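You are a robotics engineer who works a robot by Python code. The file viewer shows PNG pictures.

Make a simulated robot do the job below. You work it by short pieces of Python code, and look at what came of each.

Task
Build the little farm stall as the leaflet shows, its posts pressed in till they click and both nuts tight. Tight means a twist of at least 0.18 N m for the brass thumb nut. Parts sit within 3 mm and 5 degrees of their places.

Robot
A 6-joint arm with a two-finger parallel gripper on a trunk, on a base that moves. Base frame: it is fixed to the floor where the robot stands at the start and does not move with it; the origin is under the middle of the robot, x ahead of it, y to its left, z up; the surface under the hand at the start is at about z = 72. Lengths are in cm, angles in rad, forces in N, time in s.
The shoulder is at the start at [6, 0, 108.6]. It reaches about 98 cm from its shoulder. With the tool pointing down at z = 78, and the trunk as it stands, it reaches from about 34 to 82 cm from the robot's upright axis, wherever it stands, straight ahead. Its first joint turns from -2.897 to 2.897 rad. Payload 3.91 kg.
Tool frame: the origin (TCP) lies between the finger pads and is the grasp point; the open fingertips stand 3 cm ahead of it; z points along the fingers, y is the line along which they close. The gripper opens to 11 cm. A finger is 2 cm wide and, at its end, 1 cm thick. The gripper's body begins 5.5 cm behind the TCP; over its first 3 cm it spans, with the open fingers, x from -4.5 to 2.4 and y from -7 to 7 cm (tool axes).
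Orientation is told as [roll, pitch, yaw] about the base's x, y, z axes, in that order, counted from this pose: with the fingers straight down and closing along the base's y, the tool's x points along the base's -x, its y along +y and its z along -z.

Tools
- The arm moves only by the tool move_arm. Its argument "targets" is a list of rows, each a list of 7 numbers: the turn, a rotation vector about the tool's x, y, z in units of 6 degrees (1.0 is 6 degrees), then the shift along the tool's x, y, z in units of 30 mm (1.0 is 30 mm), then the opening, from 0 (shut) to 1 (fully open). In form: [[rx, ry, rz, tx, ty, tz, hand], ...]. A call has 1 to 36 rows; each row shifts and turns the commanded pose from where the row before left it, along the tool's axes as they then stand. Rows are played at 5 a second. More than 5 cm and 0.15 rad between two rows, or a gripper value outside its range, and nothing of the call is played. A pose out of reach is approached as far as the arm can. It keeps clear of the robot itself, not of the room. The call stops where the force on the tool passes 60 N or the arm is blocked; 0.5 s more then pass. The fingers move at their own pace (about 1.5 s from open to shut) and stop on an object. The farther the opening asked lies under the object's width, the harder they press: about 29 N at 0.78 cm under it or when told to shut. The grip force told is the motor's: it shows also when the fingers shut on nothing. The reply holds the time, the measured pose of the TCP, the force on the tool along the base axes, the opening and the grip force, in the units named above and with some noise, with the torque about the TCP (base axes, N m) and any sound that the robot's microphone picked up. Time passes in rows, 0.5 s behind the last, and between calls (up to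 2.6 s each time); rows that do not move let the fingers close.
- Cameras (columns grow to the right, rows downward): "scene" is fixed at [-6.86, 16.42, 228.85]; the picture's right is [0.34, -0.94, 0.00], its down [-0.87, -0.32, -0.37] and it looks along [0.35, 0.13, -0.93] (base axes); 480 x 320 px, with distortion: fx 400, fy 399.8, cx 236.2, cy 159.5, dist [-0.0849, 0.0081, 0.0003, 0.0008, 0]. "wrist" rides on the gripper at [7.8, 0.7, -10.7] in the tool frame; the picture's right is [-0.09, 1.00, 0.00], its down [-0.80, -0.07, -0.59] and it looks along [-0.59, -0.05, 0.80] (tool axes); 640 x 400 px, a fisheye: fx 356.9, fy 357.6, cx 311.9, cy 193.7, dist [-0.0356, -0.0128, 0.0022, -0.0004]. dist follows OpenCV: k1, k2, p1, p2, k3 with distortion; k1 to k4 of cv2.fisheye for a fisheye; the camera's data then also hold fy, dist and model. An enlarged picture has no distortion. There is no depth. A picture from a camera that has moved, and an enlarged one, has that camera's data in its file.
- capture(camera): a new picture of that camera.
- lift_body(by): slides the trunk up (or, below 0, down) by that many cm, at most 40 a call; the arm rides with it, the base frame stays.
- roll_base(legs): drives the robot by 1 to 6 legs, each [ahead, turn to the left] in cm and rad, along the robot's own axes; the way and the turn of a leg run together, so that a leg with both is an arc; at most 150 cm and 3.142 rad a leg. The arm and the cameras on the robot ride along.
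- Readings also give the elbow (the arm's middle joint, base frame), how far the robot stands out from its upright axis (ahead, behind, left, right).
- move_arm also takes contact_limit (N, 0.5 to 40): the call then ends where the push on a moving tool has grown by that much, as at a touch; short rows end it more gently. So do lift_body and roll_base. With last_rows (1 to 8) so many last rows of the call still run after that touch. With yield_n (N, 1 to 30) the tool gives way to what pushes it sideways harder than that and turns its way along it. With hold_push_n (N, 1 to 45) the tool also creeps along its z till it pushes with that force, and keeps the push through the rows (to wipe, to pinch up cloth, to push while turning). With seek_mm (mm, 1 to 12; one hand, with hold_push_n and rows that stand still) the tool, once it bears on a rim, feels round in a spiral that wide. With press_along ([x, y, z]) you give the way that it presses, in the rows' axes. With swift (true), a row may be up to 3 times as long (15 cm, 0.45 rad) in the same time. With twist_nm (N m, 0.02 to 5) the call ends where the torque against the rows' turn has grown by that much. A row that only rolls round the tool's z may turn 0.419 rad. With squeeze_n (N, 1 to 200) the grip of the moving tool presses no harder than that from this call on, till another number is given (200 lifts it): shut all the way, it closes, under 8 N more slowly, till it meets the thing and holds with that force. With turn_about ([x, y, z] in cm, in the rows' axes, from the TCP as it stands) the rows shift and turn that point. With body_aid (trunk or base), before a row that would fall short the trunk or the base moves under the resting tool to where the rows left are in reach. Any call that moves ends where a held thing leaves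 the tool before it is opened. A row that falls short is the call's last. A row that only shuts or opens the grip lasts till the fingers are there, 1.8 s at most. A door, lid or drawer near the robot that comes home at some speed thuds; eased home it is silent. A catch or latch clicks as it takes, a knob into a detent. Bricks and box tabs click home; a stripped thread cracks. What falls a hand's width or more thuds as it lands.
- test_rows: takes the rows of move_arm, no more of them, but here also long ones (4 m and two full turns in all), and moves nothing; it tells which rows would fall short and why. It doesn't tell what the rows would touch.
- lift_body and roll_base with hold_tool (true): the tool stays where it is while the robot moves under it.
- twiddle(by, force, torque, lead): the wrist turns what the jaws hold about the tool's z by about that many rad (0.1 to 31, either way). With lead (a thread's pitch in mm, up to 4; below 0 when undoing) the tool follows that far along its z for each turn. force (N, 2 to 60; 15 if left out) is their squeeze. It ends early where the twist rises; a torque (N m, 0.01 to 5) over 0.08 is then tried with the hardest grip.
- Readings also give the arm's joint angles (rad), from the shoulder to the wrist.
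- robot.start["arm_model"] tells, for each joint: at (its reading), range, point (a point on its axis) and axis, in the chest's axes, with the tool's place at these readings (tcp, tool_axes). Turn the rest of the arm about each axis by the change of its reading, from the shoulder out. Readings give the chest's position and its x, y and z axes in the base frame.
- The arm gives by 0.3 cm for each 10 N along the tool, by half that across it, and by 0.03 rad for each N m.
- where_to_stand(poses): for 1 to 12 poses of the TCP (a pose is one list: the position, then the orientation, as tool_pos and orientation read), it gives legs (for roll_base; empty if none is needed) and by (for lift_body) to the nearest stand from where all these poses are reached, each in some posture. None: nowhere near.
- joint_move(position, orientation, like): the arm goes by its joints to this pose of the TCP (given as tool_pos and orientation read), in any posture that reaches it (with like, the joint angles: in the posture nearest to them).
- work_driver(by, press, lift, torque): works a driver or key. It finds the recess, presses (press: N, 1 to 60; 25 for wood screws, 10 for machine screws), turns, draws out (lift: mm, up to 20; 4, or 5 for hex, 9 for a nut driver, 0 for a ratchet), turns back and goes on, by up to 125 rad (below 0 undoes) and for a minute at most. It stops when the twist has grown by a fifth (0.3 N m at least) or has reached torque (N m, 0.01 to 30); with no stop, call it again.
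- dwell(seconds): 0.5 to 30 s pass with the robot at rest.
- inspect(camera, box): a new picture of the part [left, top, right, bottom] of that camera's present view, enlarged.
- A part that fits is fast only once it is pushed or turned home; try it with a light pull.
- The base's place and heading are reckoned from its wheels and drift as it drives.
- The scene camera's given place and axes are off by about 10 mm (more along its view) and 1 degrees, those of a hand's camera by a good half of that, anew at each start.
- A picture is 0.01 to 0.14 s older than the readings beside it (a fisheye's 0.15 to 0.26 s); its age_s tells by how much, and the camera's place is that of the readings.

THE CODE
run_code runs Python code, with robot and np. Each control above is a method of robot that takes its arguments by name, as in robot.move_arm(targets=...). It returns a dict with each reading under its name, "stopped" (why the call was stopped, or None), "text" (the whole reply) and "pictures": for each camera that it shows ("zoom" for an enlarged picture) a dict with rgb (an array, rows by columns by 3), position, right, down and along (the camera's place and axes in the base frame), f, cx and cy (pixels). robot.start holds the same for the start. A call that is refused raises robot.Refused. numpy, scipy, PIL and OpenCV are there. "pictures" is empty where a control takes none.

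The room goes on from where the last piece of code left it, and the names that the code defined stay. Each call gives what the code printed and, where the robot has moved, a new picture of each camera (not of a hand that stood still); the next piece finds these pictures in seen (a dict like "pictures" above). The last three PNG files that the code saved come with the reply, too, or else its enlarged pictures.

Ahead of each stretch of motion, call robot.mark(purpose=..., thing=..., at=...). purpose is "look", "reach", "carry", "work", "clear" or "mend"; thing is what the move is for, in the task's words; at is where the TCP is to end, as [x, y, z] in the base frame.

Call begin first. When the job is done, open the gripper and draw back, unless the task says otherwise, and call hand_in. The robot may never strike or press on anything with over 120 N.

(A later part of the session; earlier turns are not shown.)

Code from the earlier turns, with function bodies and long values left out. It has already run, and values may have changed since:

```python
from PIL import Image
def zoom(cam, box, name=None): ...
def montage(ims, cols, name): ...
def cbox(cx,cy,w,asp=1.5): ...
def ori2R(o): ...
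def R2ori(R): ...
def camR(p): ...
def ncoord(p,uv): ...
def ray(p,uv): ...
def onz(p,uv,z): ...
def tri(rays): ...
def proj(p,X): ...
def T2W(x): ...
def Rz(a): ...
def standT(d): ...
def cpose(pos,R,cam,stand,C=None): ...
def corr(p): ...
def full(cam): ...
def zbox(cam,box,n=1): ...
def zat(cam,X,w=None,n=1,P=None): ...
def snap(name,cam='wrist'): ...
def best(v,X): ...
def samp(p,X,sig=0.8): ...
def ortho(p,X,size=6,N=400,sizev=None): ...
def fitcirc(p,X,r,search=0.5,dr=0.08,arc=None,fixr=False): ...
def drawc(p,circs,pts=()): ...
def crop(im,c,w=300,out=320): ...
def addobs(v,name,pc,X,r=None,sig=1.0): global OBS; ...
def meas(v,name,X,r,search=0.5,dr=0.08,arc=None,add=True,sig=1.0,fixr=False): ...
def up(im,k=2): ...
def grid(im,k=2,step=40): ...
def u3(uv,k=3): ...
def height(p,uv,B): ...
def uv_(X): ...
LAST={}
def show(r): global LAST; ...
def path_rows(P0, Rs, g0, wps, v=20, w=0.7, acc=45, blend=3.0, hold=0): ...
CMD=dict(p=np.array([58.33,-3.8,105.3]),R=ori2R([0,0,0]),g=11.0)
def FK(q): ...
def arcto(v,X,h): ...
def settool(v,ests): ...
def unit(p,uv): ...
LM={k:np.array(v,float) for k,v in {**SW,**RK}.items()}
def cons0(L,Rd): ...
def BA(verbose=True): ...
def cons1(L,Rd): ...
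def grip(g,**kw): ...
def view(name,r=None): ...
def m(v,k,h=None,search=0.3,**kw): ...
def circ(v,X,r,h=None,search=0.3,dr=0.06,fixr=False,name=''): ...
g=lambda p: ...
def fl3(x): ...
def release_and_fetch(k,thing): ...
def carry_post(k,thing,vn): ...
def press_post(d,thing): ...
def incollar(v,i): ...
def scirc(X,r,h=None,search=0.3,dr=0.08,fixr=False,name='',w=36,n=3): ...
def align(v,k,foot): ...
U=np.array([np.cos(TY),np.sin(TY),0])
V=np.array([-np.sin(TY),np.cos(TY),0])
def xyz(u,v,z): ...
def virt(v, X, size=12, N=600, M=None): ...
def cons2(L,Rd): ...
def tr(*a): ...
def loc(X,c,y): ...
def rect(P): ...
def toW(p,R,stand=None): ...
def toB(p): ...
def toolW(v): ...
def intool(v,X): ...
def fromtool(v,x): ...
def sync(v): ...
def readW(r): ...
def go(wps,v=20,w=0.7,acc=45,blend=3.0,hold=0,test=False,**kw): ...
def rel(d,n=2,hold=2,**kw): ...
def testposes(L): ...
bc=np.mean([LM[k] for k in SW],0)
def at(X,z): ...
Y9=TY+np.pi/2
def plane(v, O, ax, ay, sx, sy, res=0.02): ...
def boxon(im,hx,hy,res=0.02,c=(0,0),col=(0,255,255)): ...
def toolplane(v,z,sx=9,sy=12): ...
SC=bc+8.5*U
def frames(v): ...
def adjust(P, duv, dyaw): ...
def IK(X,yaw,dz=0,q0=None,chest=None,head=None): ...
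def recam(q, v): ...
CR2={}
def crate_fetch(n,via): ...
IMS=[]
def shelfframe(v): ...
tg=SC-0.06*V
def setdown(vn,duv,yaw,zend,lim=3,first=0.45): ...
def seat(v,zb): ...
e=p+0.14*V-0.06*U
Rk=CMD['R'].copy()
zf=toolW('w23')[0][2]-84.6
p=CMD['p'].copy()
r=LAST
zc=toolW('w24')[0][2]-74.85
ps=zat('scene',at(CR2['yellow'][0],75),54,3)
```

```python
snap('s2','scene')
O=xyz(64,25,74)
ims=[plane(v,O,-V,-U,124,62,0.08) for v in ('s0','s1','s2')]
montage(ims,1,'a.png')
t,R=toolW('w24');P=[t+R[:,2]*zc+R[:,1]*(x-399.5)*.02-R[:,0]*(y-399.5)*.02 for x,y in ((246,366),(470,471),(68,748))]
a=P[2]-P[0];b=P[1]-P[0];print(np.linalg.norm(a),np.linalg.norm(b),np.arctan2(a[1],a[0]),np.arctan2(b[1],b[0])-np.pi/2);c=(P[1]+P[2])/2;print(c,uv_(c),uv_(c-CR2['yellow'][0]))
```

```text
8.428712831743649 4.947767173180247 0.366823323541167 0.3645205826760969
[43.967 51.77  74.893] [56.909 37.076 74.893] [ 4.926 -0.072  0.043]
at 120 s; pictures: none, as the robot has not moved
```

View /workdir/runs/start0/a.png

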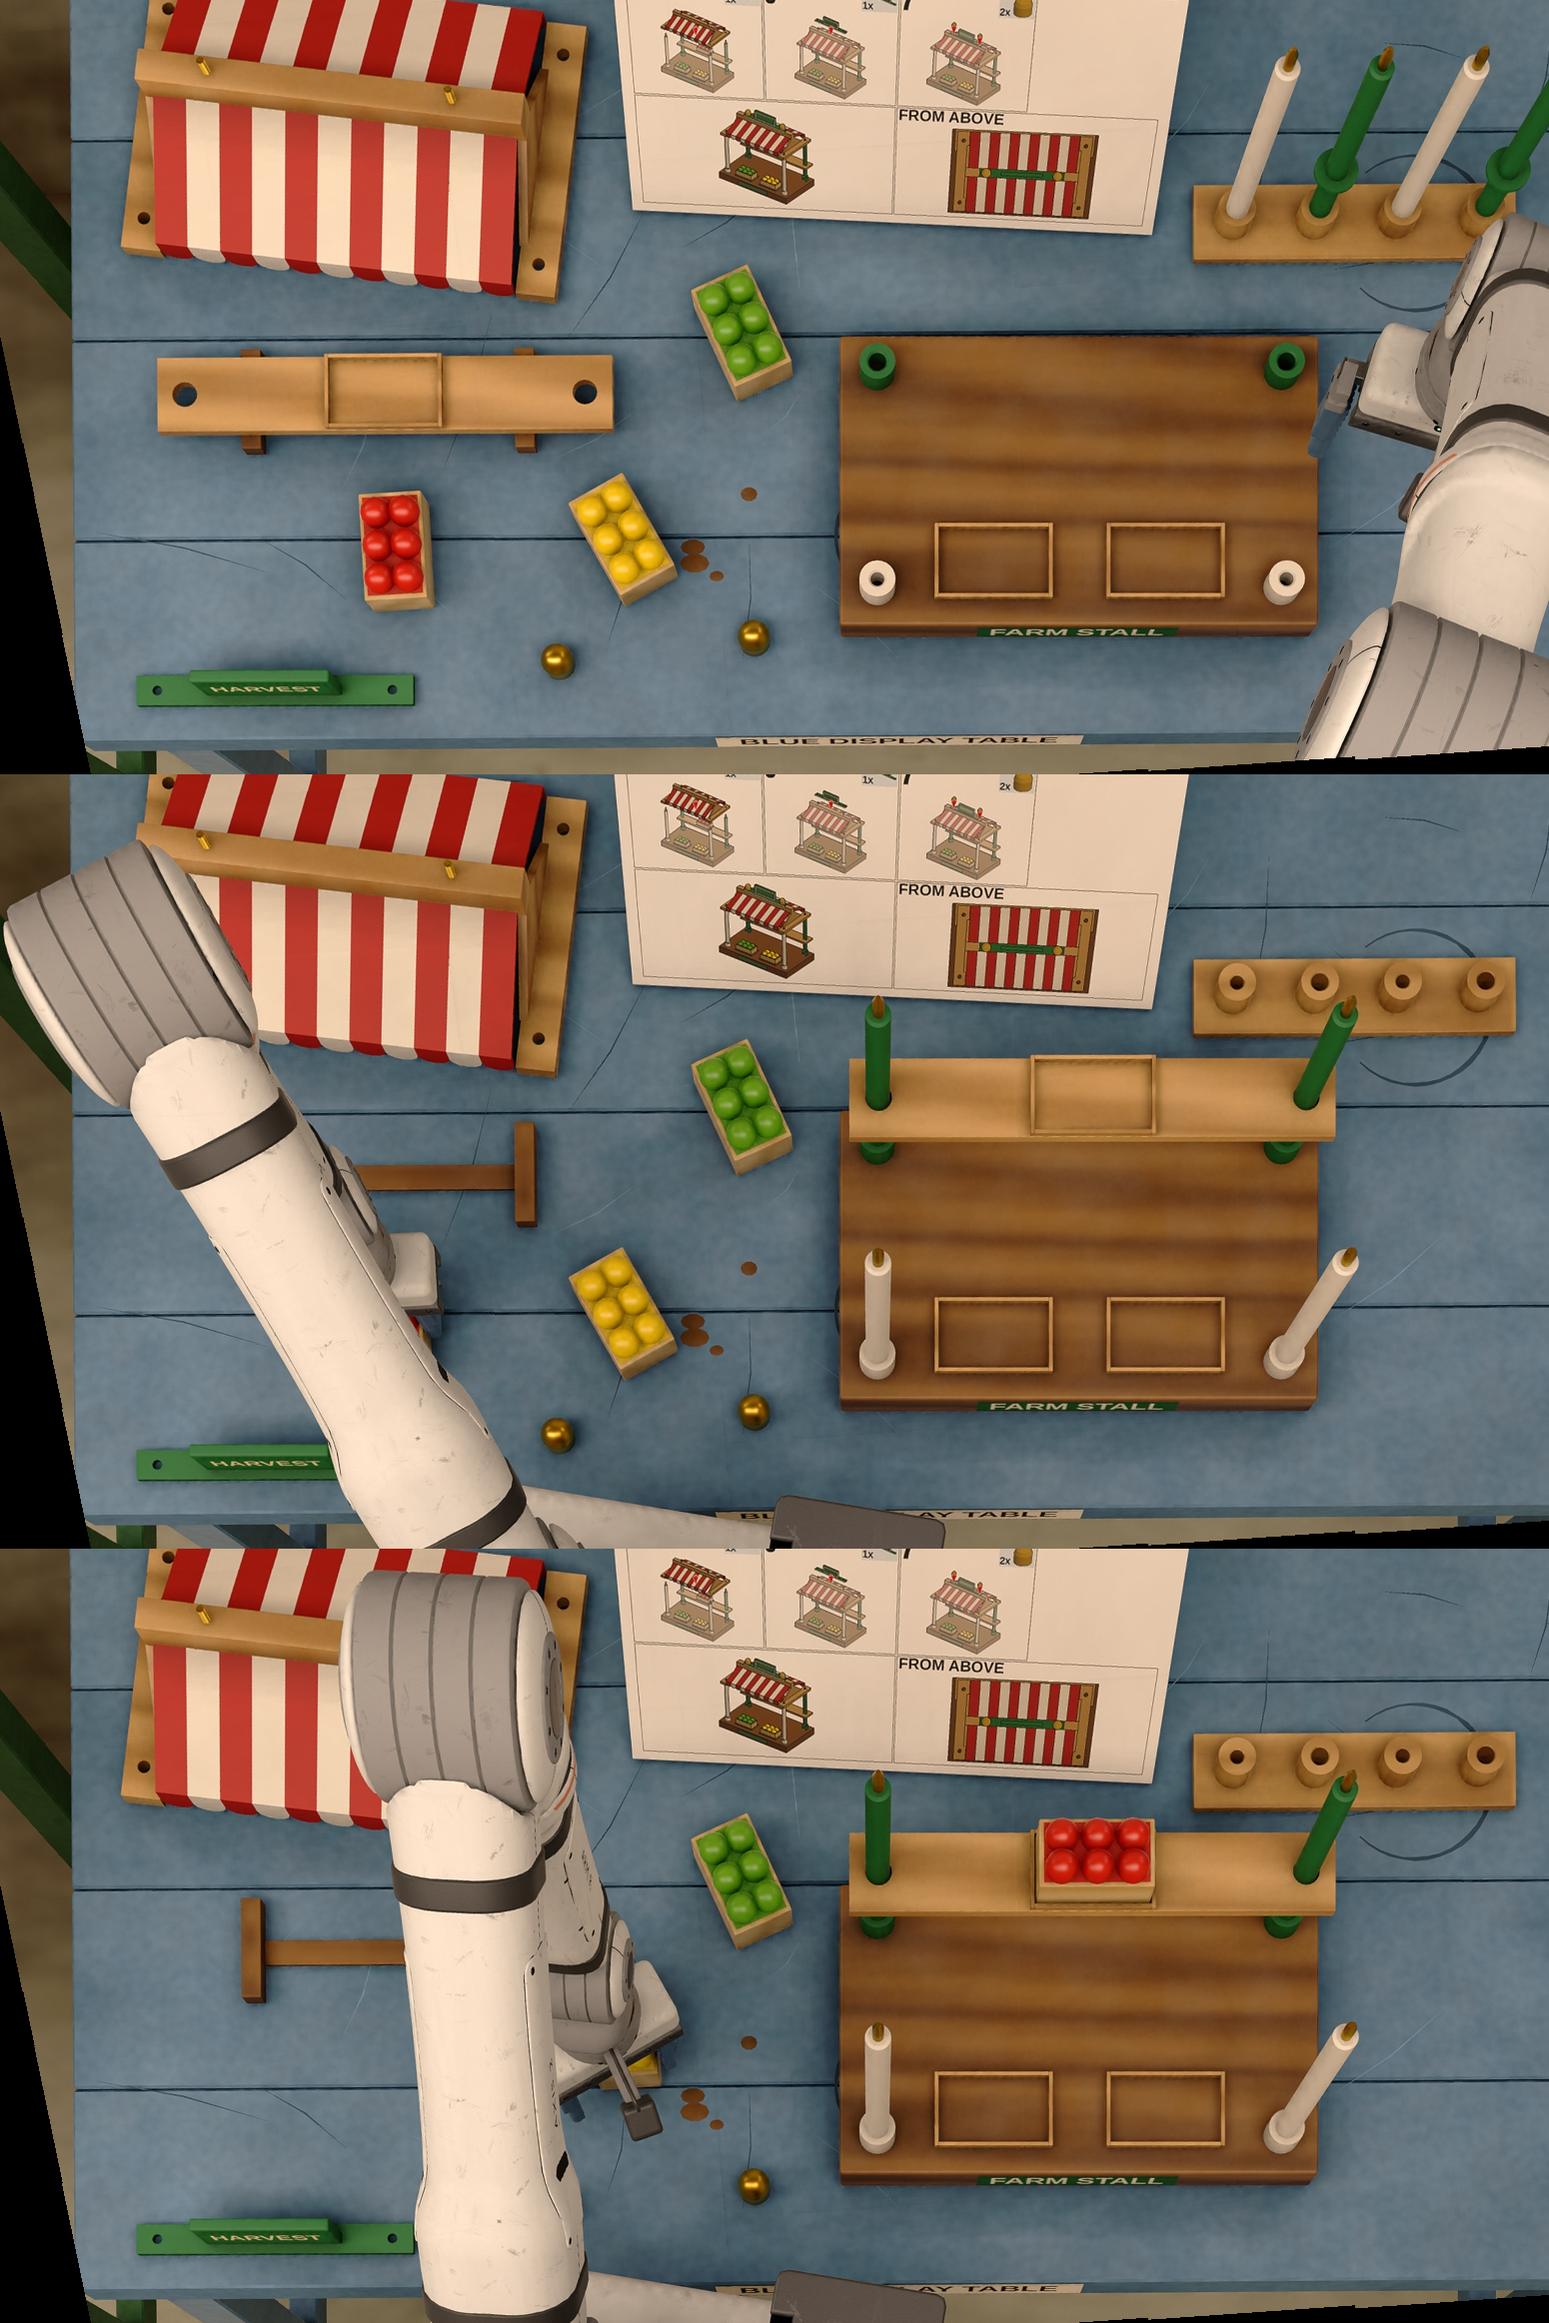

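```python
CR2['yellow']=(at(c,74.85),0.365)
CMD['p'],CMD['R']=readW(r);CMD['g']=7.3;p=CMD['p'].copy();cy,yy=CR2['yellow']
robot.mark(purpose='mend',thing='yellow crate',at=toB(at(cy,76.1)))
r=go([(at(p,81.2),0.8,7.3,6),(at(cy,80.6),yy,7.3)],v=8,w=0.5,blend=1.0,hold=2)
view('w25');print(toolW('w25')[0],R2ori(toolW('w25')[1]))
zc=toolW('w25')[0][2]-74.85
Image.fromarray(up(boxon(toolplane('w25',zc),2.5,4.2),1.5)).save('b.png')
```

```text
t: 121.6 | tool_pos: [42.47, 52.42, 80.48] | orientation: [0.005, 0.009, 0.39] | contact_force: [-0.2, -0.8, -0.1] | mean force: [-0.11, 0.11, 0.21] | ft_torque: [0.04, -0.02, 0.02] | grip_width: 7.31 | finger_force: 0.0 | joint angles: [1.461, 0.688, 0.0, 2.314, 0.017, 0.15, -0.145] | joints allow a turn about the tool's z of: [3.142, -2.967] | trunk travel left (down, up): [-51.1, 9.9] | robot x, y, heading: [7.69, 36.69, 1.719] | chest position: [7.66, 36.87, 108.52] | stops so far: 1, the hardest at 118 N | stopped: None
10 rows; world [44.073 51.722 80.48 ] off aim [ 0.106 -0.049 -0.12 ] [ 0.001  0.01  -0.005]
w25 tool [42.443 52.459 80.497] [0.004 0.006 0.388] dev [[0.06, -0.09, 0.04], [0.03, -0.04, -0.02], [-0.08, 0.13, -0.03]]
[44.047 51.761 80.497] [0.004 0.006 0.358]
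at 122 s; pictures: scene, wrist, b.png
```

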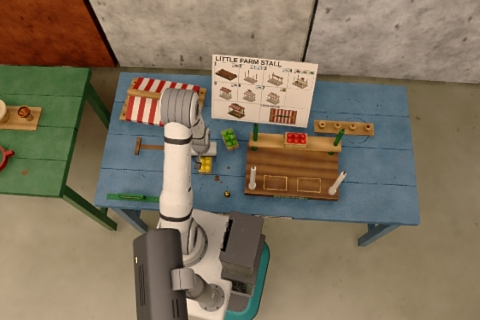

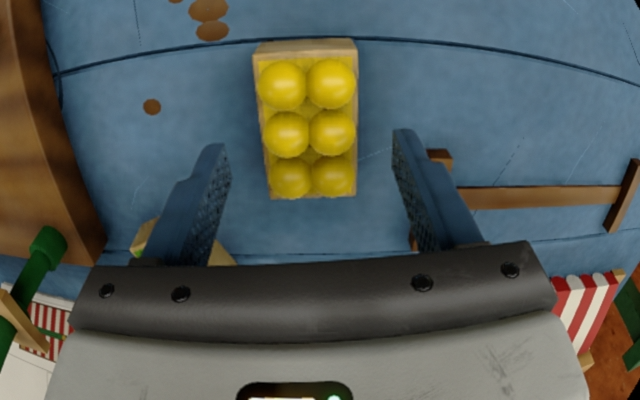

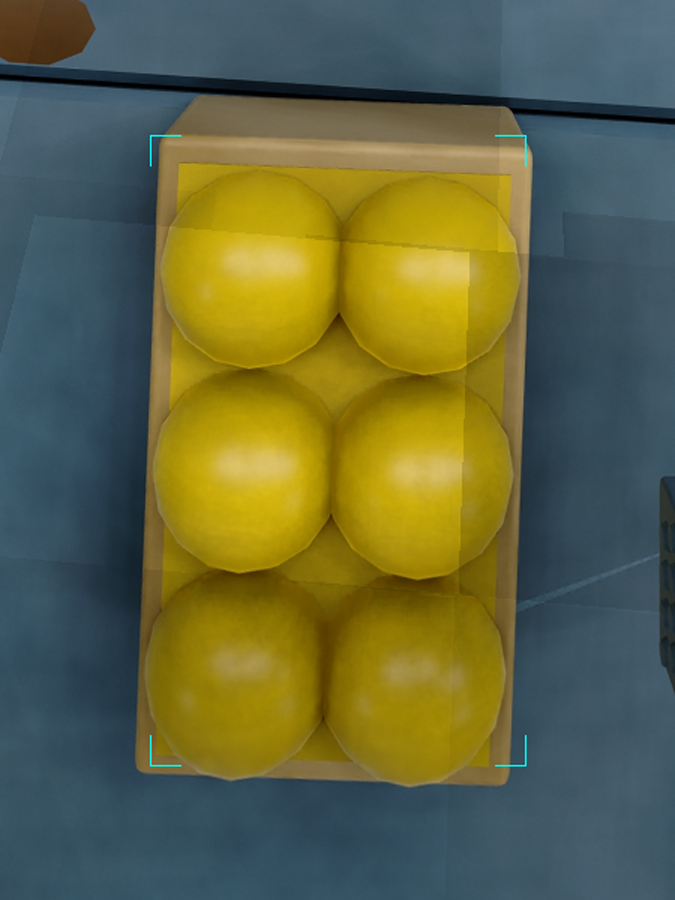

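```python
def descend_grip(X,yaw,g,lim=8,v=2.5,close=True):
    p=CMD['p'].copy()
    r=go([(at(X,p[2]-1.0),yaw,g),(np.array(X,float),yaw,g)],v=v,blend=0.3,contact_limit=lim)
    assert not r['stopped']
    return grip(0) if close else r
cy=fromtool('w25',[-0.16,-0.04,zc]);print(cy)
robot.mark(purpose='reach',thing='yellow crate',at=toB(at(cy,76.1)))
r=descend_grip(at(cy-0.04*U,76.15),0.325,7.3)
view('w26');print(toolW('w26')[0],R2ori(toolW('w26')[1]))
zc=toolW('w26')[0][2]-74.85
Image.fromarray(up(boxon(toolplane('w26',zc),2.5,4.2),1.5)).save('b.png')
```

```text
[44.171 51.788 74.849]
t: 124.0 | tool_pos: [42.52, 52.24, 76.06] | orientation: [0.003, 0.009, 0.35] | contact_force: [0.4, -0.6, 0.6] | ft_torque: [-0.01, -0.04, 0.01] | grip_width: 7.31 | finger_force: 0.2 | joint angles: [1.468, 0.813, 0.0, 2.278, 0.045, 0.059, -0.138] | joints allow a turn about the tool's z of: [3.316, -3.142] | trunk travel left (down, up): [-51.1, 9.9] | robot x, y, heading: [7.69, 36.69, 1.719] | chest position: [7.66, 36.86, 108.52] | stops so far: 1, the hardest at 118 N | stopped: None
10 rows; world [44.118 51.54  76.06 ] off aim [-0.015 -0.237 -0.09 ] [-0.     0.009 -0.005]
t: 125.3 | tool_pos: [42.52, 52.16, 76.14] | orientation: [0.003, 0.009, 0.35] | contact_force: [0.0, 1.1, 0.7] | mean force: [-0.21, -0.15, 0.34] | ft_torque: [0.04, 0.0, -0.01] | grip_width: 4.91 | finger_force: 29.3 | joint angles: [1.468, 0.812, 0.0, 2.279, 0.045, 0.061, -0.14] | joints allow a turn about the tool's z of: [3.316, -3.142] | trunk travel left (down, up): [-51.1, 9.9] | robot x, y, heading: [7.69, 36.69, 1.719] | chest position: [7.65, 36.86, 108.52] | stops so far: 1, the hardest at 118 N | stopped: None
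w26 tool [42.529 52.223 76.147] [0.003 0.007 0.349] dev [[0.05, -0.08, 0.05], [-0.01, -0.06, -0.01], [-0.04, 0.14, -0.04]]
[44.127 51.523 76.147] [0.003 0.007 0.318]
at 125 s; pictures: scene, wrist, b.png
```

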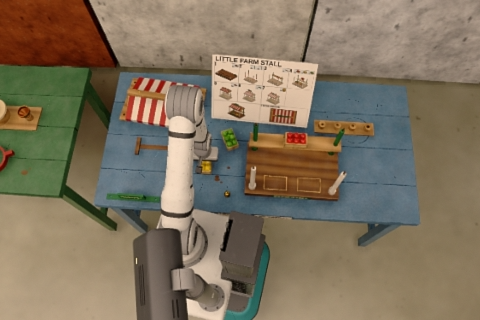

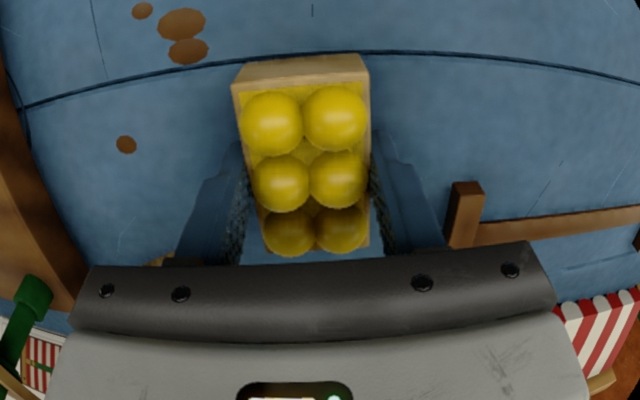

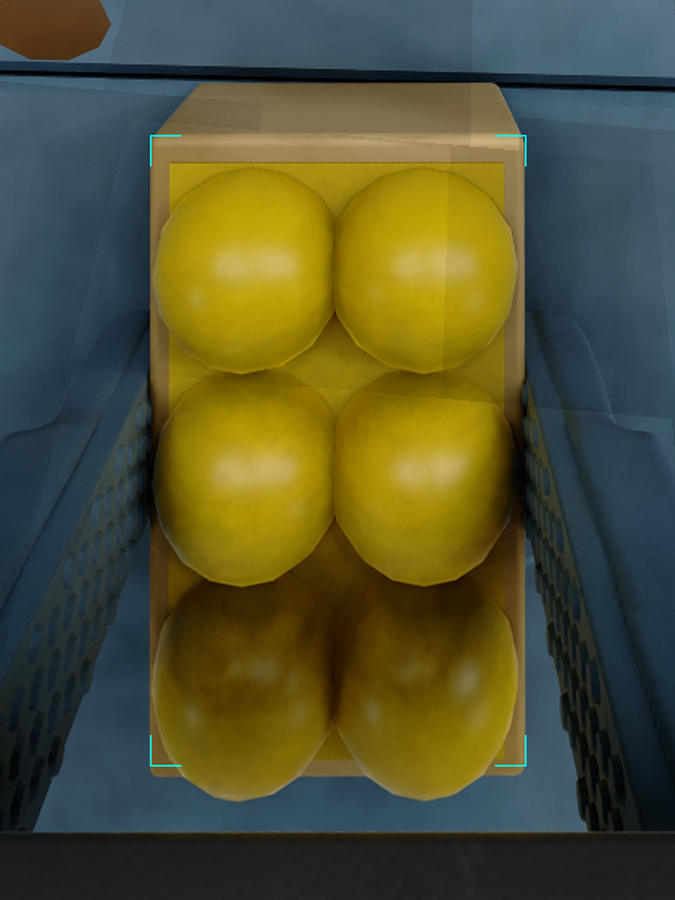

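```python
def basecheck():
    global IMS
    IMS=[]
    for k in ('FL','FR'):
        a,_=scirc(LM[k],1.4,2.0,name=k);print(uv_(a-LM[k]))
basecheck()
zb=4.15;FRc=bc-6.55*U-6.8*V;FLc=bc-6.55*U+6.8*V;tg=FRc+0.08*V;Y7=Y9-np.pi
p=CMD['p'].copy()
robot.mark(purpose='carry',thing='yellow crate',at=toB(at(tg,75.63+zb)))
CMD['R']=ori2R([0.003,0.006,0.32])
wp=[(at(p,84),.32,0,12),(xyz(56,27,105.5),-0.4,0),(at(tg,105.5),Y7,0),(at(tg,76.15+zb+1.1),Y7,0,11)]
go(wp,blend=[3,4,4],hold=3,test=True)
r=go(wp,blend=[3,4,4],hold=3)
view('w27');print(uv_(toolW('w27')[0]-tg),R2ori(toolW('w27')[1]))
Image.fromarray(frames('w27')).save('b.png')
zf=toolW('w27')[0][2]-76.15
Image.fromarray(up(np.vstack([boxon(boxon(toolplane('w27',zf),2.95,4.65),2.65,4.35)[:200],boxon(toolplane('w27',zb),2.5,4.2)[:200]]),2)).save('c.png')
```

```text
tmp FL [40.701 29.616 77.762] r 1.401 err 0.008 ok 1.00
[-0.003  0.003  0.   ]
tmp FR [49.819 -1.053 77.761] r 1.400 err 0.004 ok 1.00
[-0.013  0.001  0.   ]
35 rows every row is in reach
t: 132.4 | tool_pos: [48.91, 9.13, 81.49] | orientation: [-0.001, -0.004, -1.253] | contact_force: [-1.3, 0.6, -1.3] | mean force: [0.37, 0.06, -0.85] | ft_torque: [-0.01, -0.03, -0.02] | grip_width: 4.91 | finger_force: 28.6 | joint angles: [2.393, 0.845, 0.0, 1.784, -0.009, 0.51, 0.588] | joints allow a turn about the tool's z of: [2.443, -3.491] | trunk travel left (down, up): [-51.1, 9.9] | robot x, y, heading: [7.69, 36.69, 1.719] | chest position: [7.66, 36.83, 108.52] | stops so far: 1, the hardest at 118 N | stopped: None
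35 rows; world [49.211  8.258 81.49 ] off aim [ 0.153 -0.139  0.09 ] [-0.004 -0.    -0.002]
w27 tool [48.939  9.072 81.468] [-0.001 -0.006 -1.25 ] dev [[0.03, -0.06, -0.02], [-0.03, 0.06, 0.02]]
[ 0.116 -0.241  3.707] [-0.001 -0.006 -1.28 ]
at 132 s; pictures: scene, wrist, b.png, c.png
```

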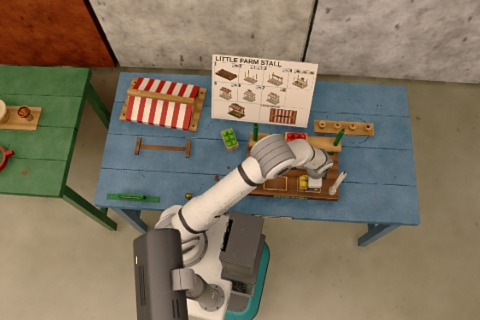

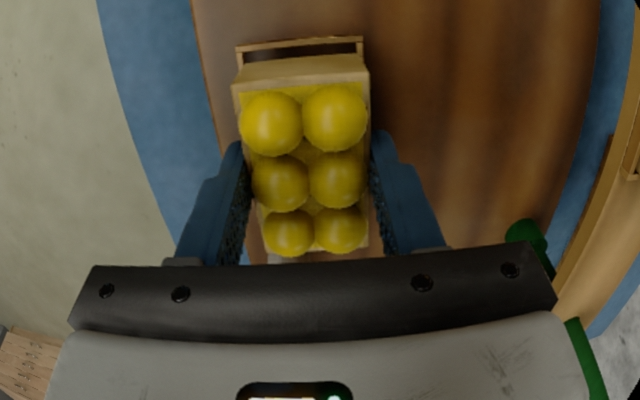

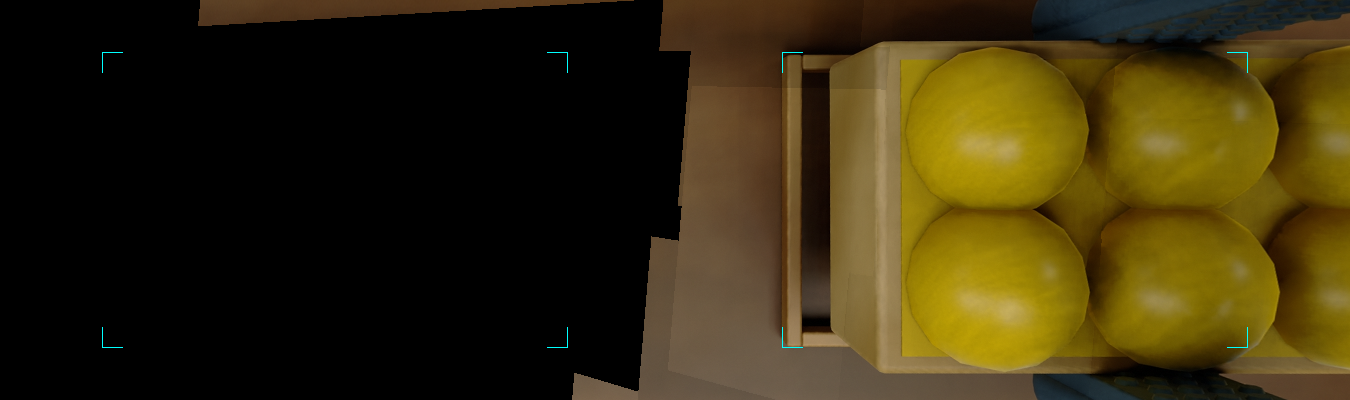

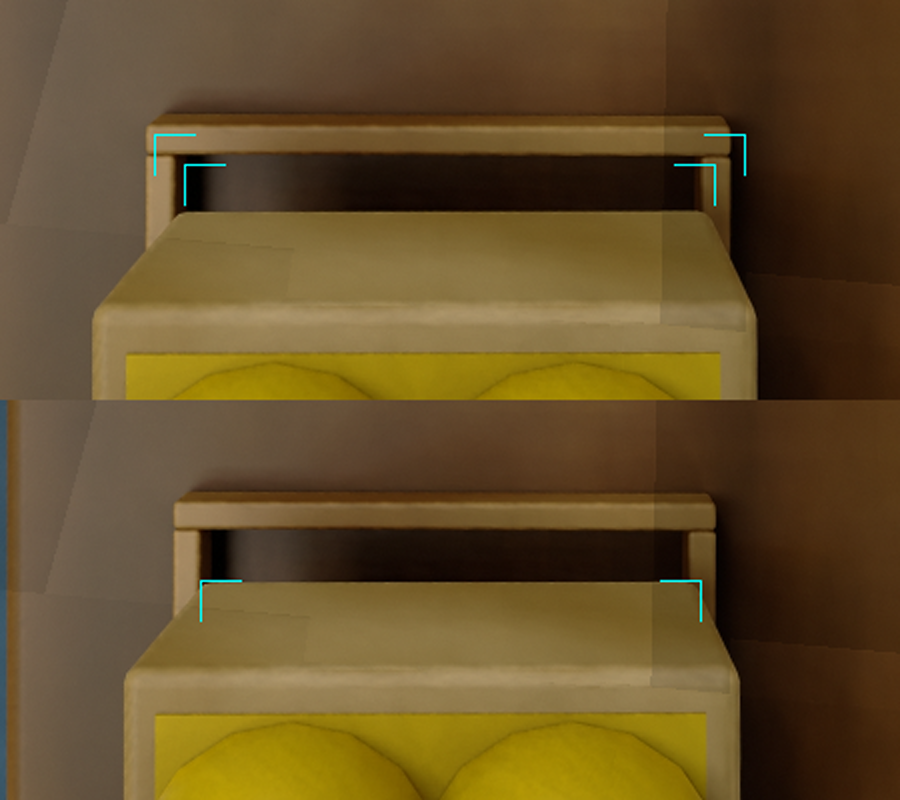

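```python
def setdown(duv,yaw,zend,lim=3,first=0.5):
    p=CMD['p'].copy();e=p+duv[0]*U+duv[1]*V
    r=go([(at(e,p[2]-first),yaw,0),(at(e,zend-0.45),yaw,0)],v=1.4,blend=0.1,contact_limit=lim);print('expected z',zend);return r
def seatpic(v,ztop,name='c.png'):
    zf=toolW(v)[0][2]-ztop
    Image.fromarray(up(np.vstack([boxon(boxon(toolplane(v,zf),2.95,4.65),2.65,4.35)[:200],boxon(toolplane(v,zb),2.5,4.2)[:200]]),2)).save(name)
r=setdown((-0.07,0.04),Y7,75.63+zb)
view('w28');print(uv_(toolW('w28')[0]-tg),R2ori(toolW('w28')[1]));seatpic('w28',76.15)
Image.fromarray(up(zat('scene',at(FRc,77),40,2)['rgb'],2)).save('b.png')
ps=zat('scene',CR2['green'][0],50,2);cg,yg=CR2['green'];a=Rz(yg)
Image.fromarray(boxon(plane([ps],cg,-a[:,1],-a[:,0],9,12),2.5,4.2)).save('a.png')
```

```text
t: 134.7 | tool_pos: [48.84, 9.09, 79.75] | orientation: [-0.001, -0.004, -1.253] | contact_force: [-0.1, -0.8, -1.1] | ft_torque: [0.0, 0.01, -0.01] | grip_width: 4.91 | finger_force: 28.5 | joint angles: [2.395, 0.876, 0.0, 1.778, -0.009, 0.483, 0.588] | joints allow a turn about the tool's z of: [2.443, -3.491] | trunk travel left (down, up): [-51.1, 9.9] | robot x, y, heading: [7.69, 36.69, 1.719] | chest position: [7.66, 36.83, 108.52] | stops so far: 1, the hardest at 118 N | stopped in row 8: the force on the tool changed by as much as was asked; the commanded pose now lies on the row's line, as far along as the tool got | stopped: stopped in row 8: the force on the tool changed by as much as was asked; the commanded pose now lies on the row's line, as far along as the tool got
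8 rows; world [49.14  8.22 79.75] off aim [ 0.161 -0.196  0.42 ] [-0.004 -0.    -0.002]
expected z 79.78
w28 tool [48.872  9.03  79.769] [-0.001 -0.006 -1.251] dev [[0.03, -0.06, 0.02], [-0.03, 0.06, -0.02]]
[ 0.04  -0.261  2.008] [-0.001 -0.006 -1.281]
at 135 s; pictures: scene, wrist, c.png, b.png, a.png
```

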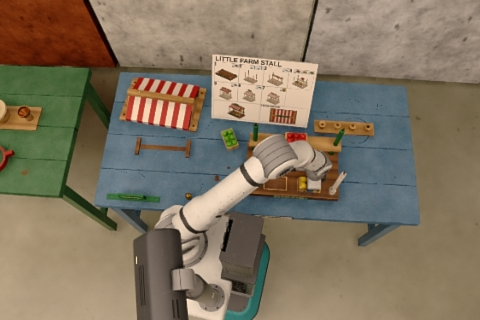

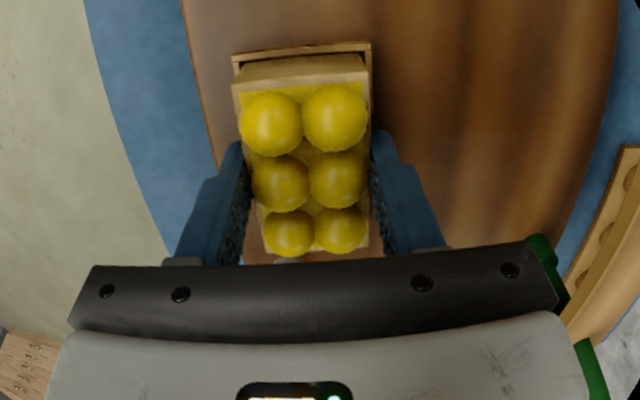

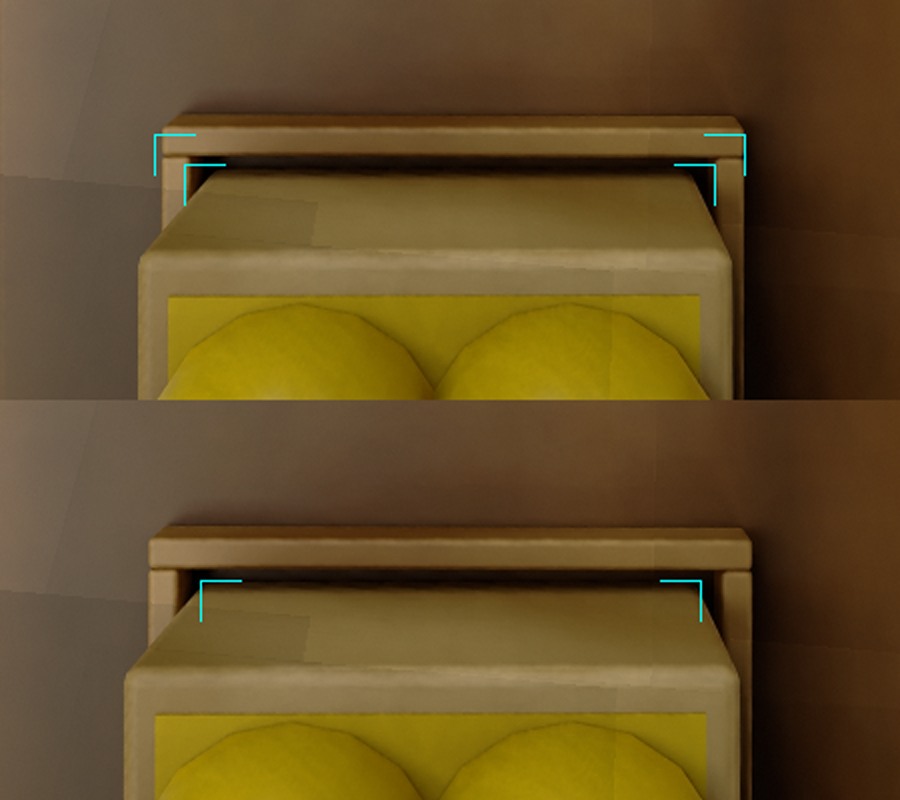

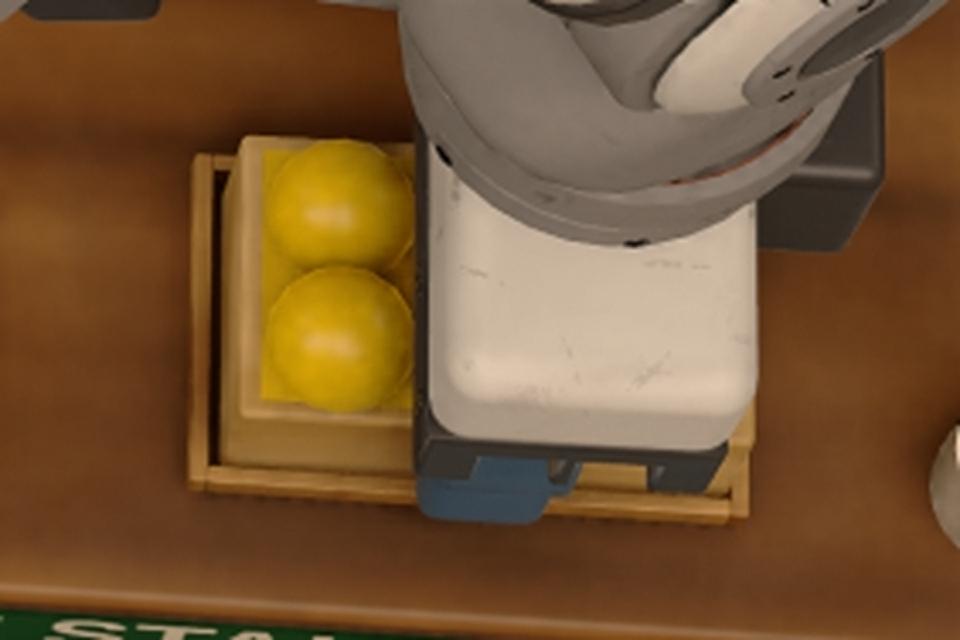

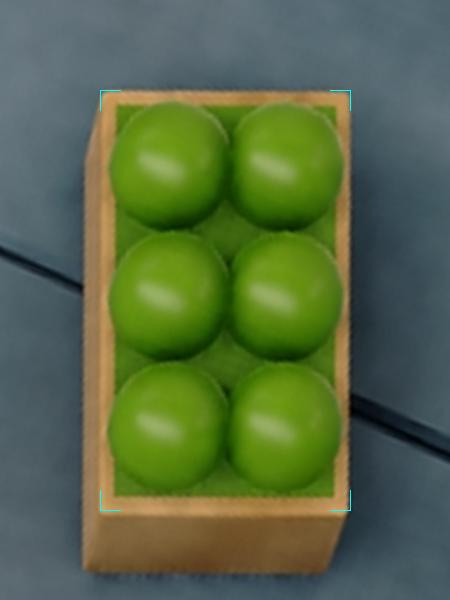

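```python
p=CMD['p'].copy()
robot.mark(purpose='clear',thing='yellow crate',at=toB(at(p,104)))
r=grip(7.0)
CMD['p']=readW(r)[0]+[-0.08,0.1,0]
robot.mark(purpose='reach',thing='green crate',at=toB(at(cg,76.1)))
wp=[(at(p,106),Y7,7.2),(at(cg,105),yg,7.3),(at(cg,81),yg,7.3,16)]
go(wp,blend=3.0,hold=2,test=True)
r=go(wp,blend=3.0,hold=2)
view('w29');print(toolW('w29')[0],R2ori(toolW('w29')[1]))
zc=toolW('w29')[0][2]-74.85
Image.fromarray(up(boxon(toolplane('w29',zc),2.5,4.2),1.5)).save('b.png')
```

```text
t: 135.4 | tool_pos: [48.81, 9.13, 79.71] | orientation: [-0.001, -0.002, -1.253] | contact_force: [-0.3, -0.1, 0.2] | mean force: [0.08, -0.16, -0.33] | ft_torque: [0.02, -0.02, 0.01] | grip_width: 7.0 | finger_force: 0.0 | joint angles: [2.395, 0.876, 0.0, 1.78, -0.009, 0.482, 0.586] | joints allow a turn about the tool's z of: [2.443, -3.491] | trunk travel left (down, up): [-51.1, 9.9] | robot x, y, heading: [7.69, 36.69, 1.719] | chest position: [7.66, 36.83, 108.52] | stops so far: 1, the hardest at 118 N | stopped: None
34 rows every row is in reach
t: 142.3 | tool_pos: [56.34, 47.1, 81.12] | orientation: [-0.003, 0.001, 0.756] | contact_force: [-0.8, -0.2, -0.7] | mean force: [0.02, 0.2, 0.05] | ft_torque: [-0.02, 0.01, -0.01] | grip_width: 7.31 | finger_force: 0.1 | joint angles: [1.634, 0.798, 0.0, 1.923, -0.007, 0.419, -0.66] | joints allow a turn about the tool's z of: [3.665, -2.269] | trunk travel left (down, up): [-51.1, 9.9] | robot x, y, heading: [7.69, 36.69, 1.719] | chest position: [7.64, 36.85, 108.52] | stops so far: 1, the hardest at 118 N | stopped: None
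34 rows; world [57.777 45.988 81.12 ] off aim [-0.091 -0.075  0.12 ] [-0.003 -0.001  0.001]
w29 tool [56.369 47.056 81.121] [-0.002 -0.     0.754] dev [[0.03, -0.04, 0.0], [-0.03, 0.04, -0.0]]
[57.805 45.943 81.121] [-0.002 -0.     0.724]
at 142 s; pictures: scene, wrist, b.png
```

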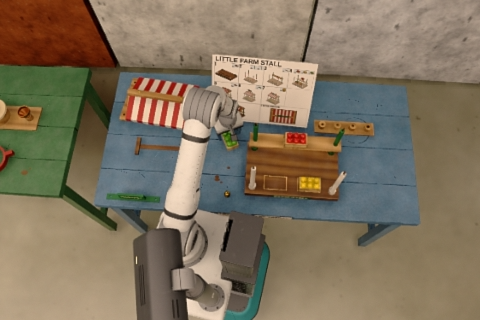

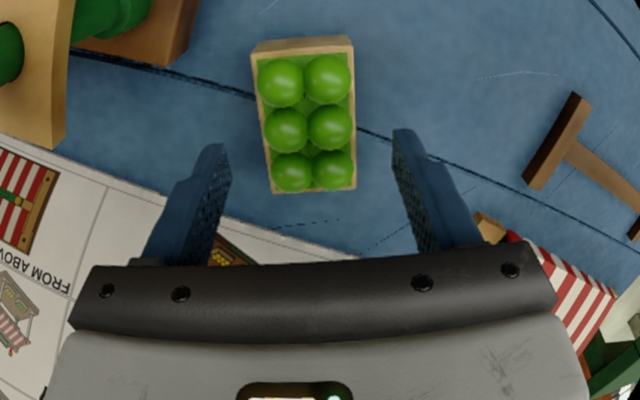

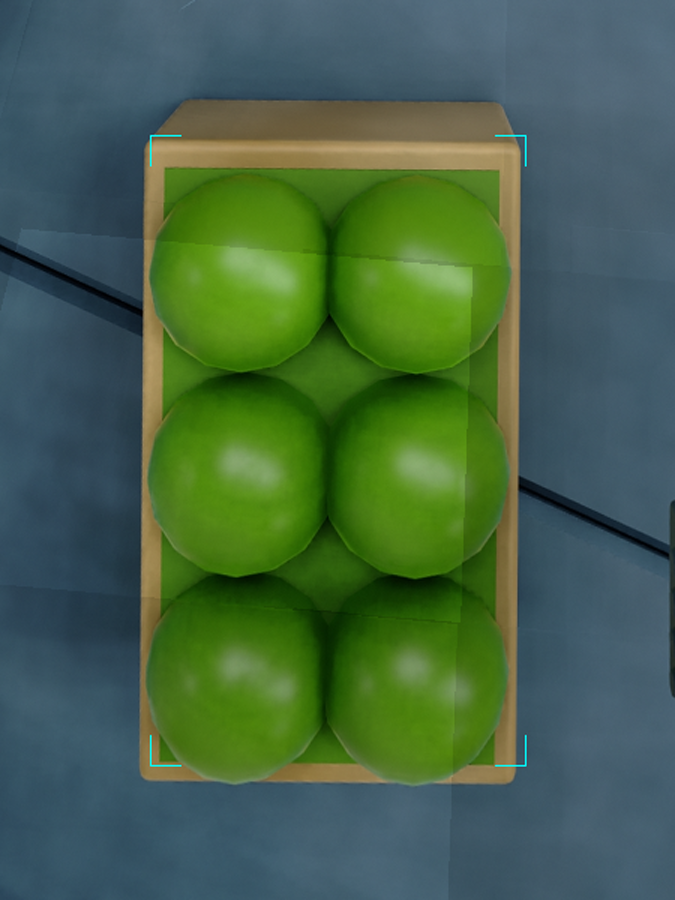

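```python
c_=fromtool('w29',[-0.13,-0.08,zc])
r=descend_grip(at(c_+[0.04,0.06,0],76.0),0.72,7.3)
view('w30');print(toolW('w30')[0],R2ori(toolW('w30')[1]))
zc=toolW('w30')[0][2]-74.85
Image.fromarray(up(boxon(toolplane('w30',zc),2.5,4.2),1.5)).save('b.png')
basecheck()
Image.fromarray(up(zat('scene',at(bc,84),120,2)['rgb'],2)).save('a.png')
```

```text
t: 144.9 | tool_pos: [56.4, 47.14, 76.06] | orientation: [-0.003, 0.001, 0.756] | contact_force: [0.2, 0.6, -0.4] | ft_torque: [-0.01, 0.0, -0.01] | grip_width: 7.31 | finger_force: 0.1 | joint angles: [1.635, 0.913, 0.0, 1.885, -0.009, 0.344, -0.66] | joints allow a turn about the tool's z of: [3.665, -2.269] | trunk travel left (down, up): [-51.1, 9.9] | robot x, y, heading: [7.69, 36.69, 1.719] | chest position: [7.66, 36.86, 108.52] | stops so far: 1, the hardest at 118 N | stopped: None
11 rows; world [57.838 46.026 76.06 ] off aim [-0.167  0.007  0.06 ] [-0.003 -0.001  0.006]
t: 146.1 | tool_pos: [56.41, 47.11, 76.03] | orientation: [-0.003, 0.001, 0.756] | contact_force: [-0.2, -0.6, 1.0] | mean force: [0.17, 0.17, 0.28] | ft_torque: [0.0, -0.01, 0.03] | grip_width: 4.91 | finger_force: 28.7 | joint angles: [1.635, 0.913, 0.0, 1.885, -0.007, 0.344, -0.661] | joints allow a turn about the tool's z of: [3.665, -2.269] | trunk travel left (down, up): [-51.1, 9.9] | robot x, y, heading: [7.69, 36.69, 1.719] | chest position: [7.65, 36.86, 108.52] | stops so far: 1, the hardest at 118 N | stopped: None
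w30 tool [56.456 47.187 76.007] [-0.002 -0.001  0.755] dev [[0.05, -0.11, 0.0], [-0.05, -0.08, 0.02], [-0.01, 0.19, -0.03]]
[57.896 46.071 76.007] [-0.002 -0.001  0.725]
tmp FL [40.702 29.616 77.762] r 1.401 err 0.008 ok 1.00
[-0.002  0.003  0.   ]
tmp FR [49.819 -1.052 77.761] r 1.400 err 0.004 ok 1.00
[-0.013  0.001  0.   ]
at 146 s; pictures: scene, wrist, b.png, a.png
```

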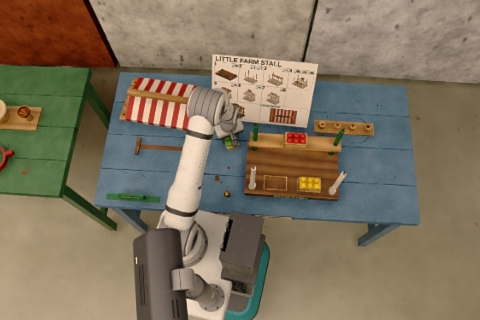

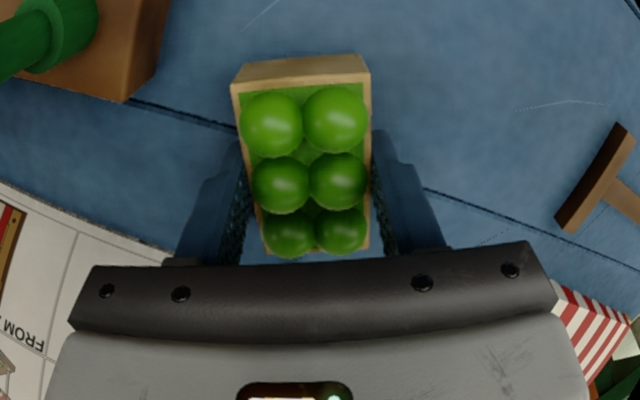

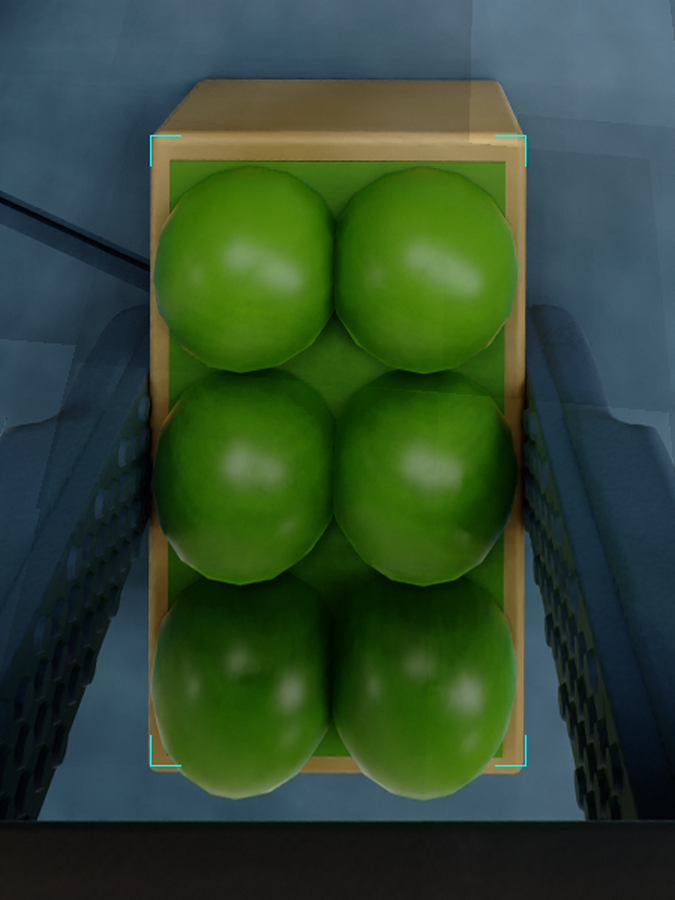

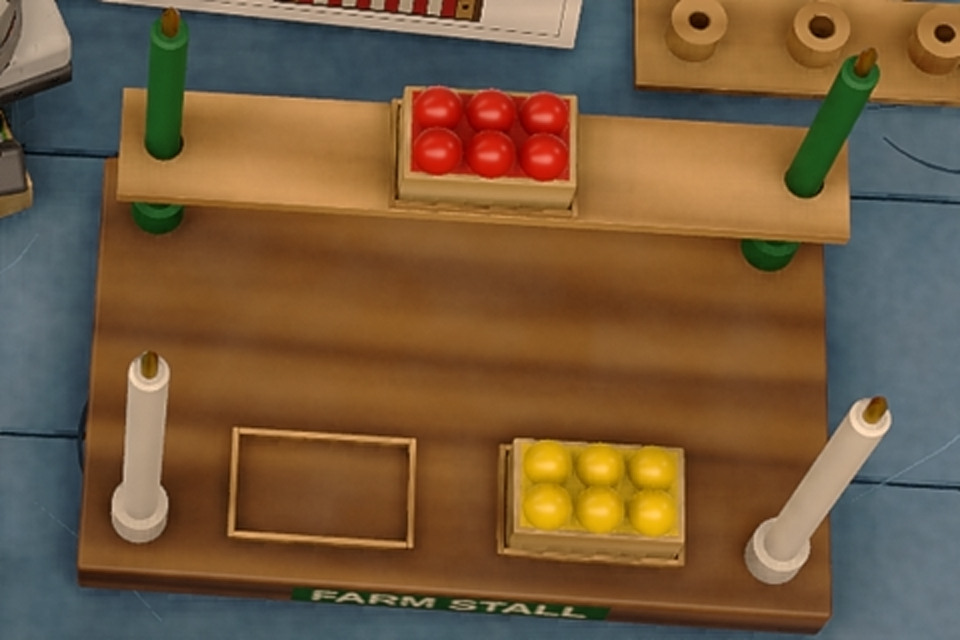

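```python
zb=4.0;tg=FLc-0.05*V-0.05*U
CMD['p']=(CMD['p']+toolW('w30')[0])/2;CMD['R']=ori2R([-0.001,-0.001,0.723]);p=CMD['p'].copy()
robot.mark(purpose='carry',thing='green crate',at=toB(at(tg,75.63+zb)))
wp=[(at(p,106),.723,0,18),(at(tg,106),Y9,0),(at(tg,76.15+zb+1.1),Y9,0,10)]
go(wp,blend=2.5,hold=3,test=True)
r=go(wp,blend=2.5,hold=3)
view('w31');print(uv_(toolW('w31')[0]-tg),R2ori(toolW('w31')[1]));seatpic('w31',76.15)
```

```text
35 rows every row is in reach
t: 153.2 | tool_pos: [44.35, 21.97, 81.3] | orientation: [0.001, 0.004, 1.889] | contact_force: [0.3, 0.1, -0.9] | mean force: [-0.26, 0.01, -0.99] | ft_torque: [0.0, -0.04, -0.04] | grip_width: 4.91 | finger_force: 28.5 | joint angles: [2.227, 0.716, 0.0, 2.145, -0.009, 0.279, -2.386] | joints allow a turn about the tool's z of: [5.411, -0.524] | trunk travel left (down, up): [-51.1, 9.9] | robot x, y, heading: [7.69, 36.69, 1.719] | chest position: [7.66, 36.84, 108.52] | stops so far: 1, the hardest at 118 N | stopped: None
35 rows; world [45.038 21.229 81.3  ] off aim [-0.129 -0.064  0.05 ] [-0.004 -0.    -0.001]
w31 tool [44.368 22.035 81.306] [ 0.    -0.001  1.89 ] dev [[-0.03, -0.06, 0.04], [-0.02, -0.06, -0.01], [0.05, 0.12, -0.04]]
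[-0.104  0.031  3.545] [ 0.    -0.001  1.86 ]
at 153 s; pictures: scene, wrist, c.png
```

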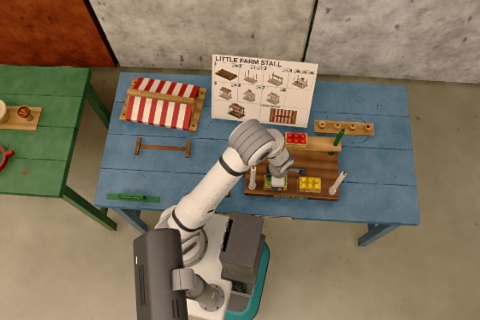

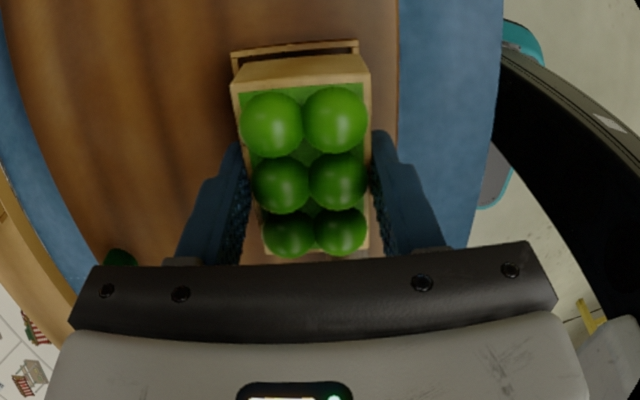

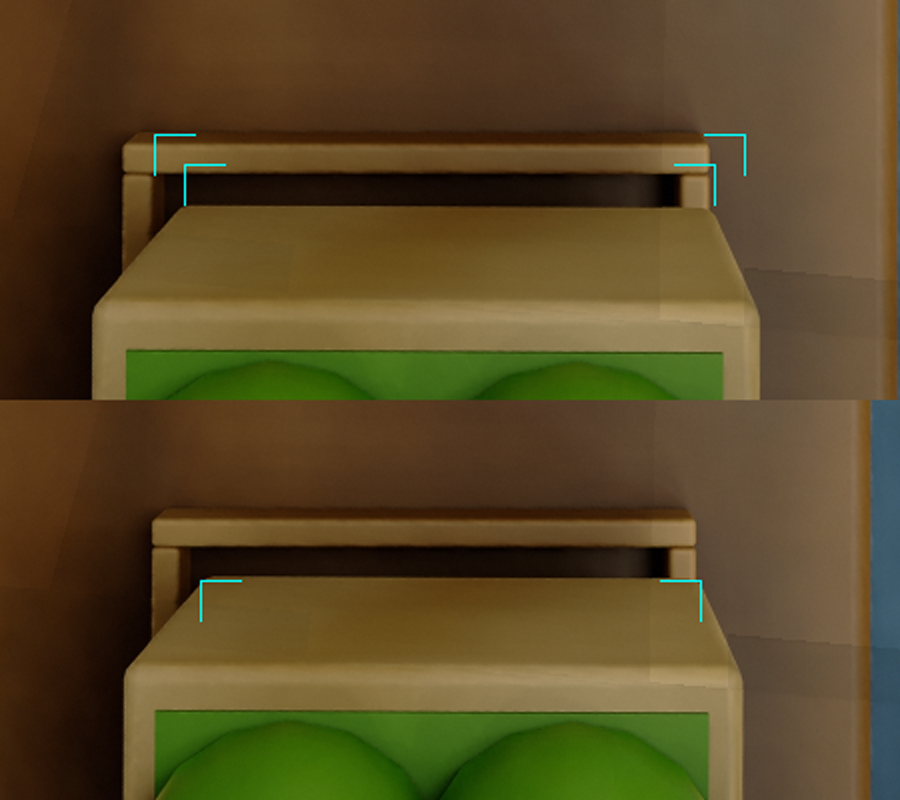

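```python
r=setdown((0.30,0.14),Y9,75.63+zb)
view('w32');print(uv_(toolW('w32')[0]-tg),R2ori(toolW('w32')[1]));seatpic('w32',76.15)
IMS=[]
for k in ('HBL','HBR','HFL','HFR'):
    a,_=scirc(LM[k],.495,name=k,dr=.1);print(uv_(a-LM[k]))
montage(IMS,4,'a.png')
Image.fromarray(up(zat('scene',at(FLc,77),40,2)['rgb'],2)).save('b.png')
```

```text
t: 155.4 | tool_pos: [44.8, 22.09, 79.58] | orientation: [-0.001, 0.004, 1.89] | contact_force: [-1.3, 0.8, 0.8] | ft_torque: [0.03, -0.06, 0.06] | grip_width: 4.91 | finger_force: 28.8 | joint angles: [2.22, 0.759, 0.0, 2.129, -0.007, 0.251, -2.379] | joints allow a turn about the tool's z of: [5.411, -0.524] | trunk travel left (down, up): [-51.1, 9.9] | robot x, y, heading: [7.69, 36.69, 1.719] | chest position: [7.65, 36.85, 108.52] | stops so far: 1, the hardest at 118 N | stopped in row 8: the force on the tool changed by as much as was asked; the commanded pose now lies on the row's line, as far along as the tool got | stopped: stopped in row 8: the force on the tool changed by as much as was asked; the commanded pose now lies on the row's line, as far along as the tool got
8 rows; world [45.492 21.335 79.58 ] off aim [ 0.077 -0.177  0.4  ] [-0.004 -0.002 -0.   ]
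expected z 79.63
w32 tool [44.745 22.173 79.567] [0.002 0.001 1.889] dev [[-0.09, -0.06, -0.08], [0.05, -0.08, 0.01], [0.04, 0.15, 0.06]]
[0.298 0.044 1.806] [0.002 0.001 1.859]
tmp HBL [69.829 97.787 73.176] r 0.496 err 0.005 ok 1.00
[ 0.014 -0.024  0.   ]
tmp HBR [75.318 66.281 73.179] r 0.501 err 0.005 ok 1.00
[ 0.006 -0.009  0.   ]
tmp HFL [53.063 94.876 73.176] r 0.504 err 0.005 ok 1.00
[-0.047  0.006  0.   ]
tmp HFR [58.588 63.366 73.173] r 0.498 err 0.005 ok 1.00
[-0.003 -0.002  0.   ]
at 155 s; pictures: scene, wrist, c.png, a.png, b.png
```

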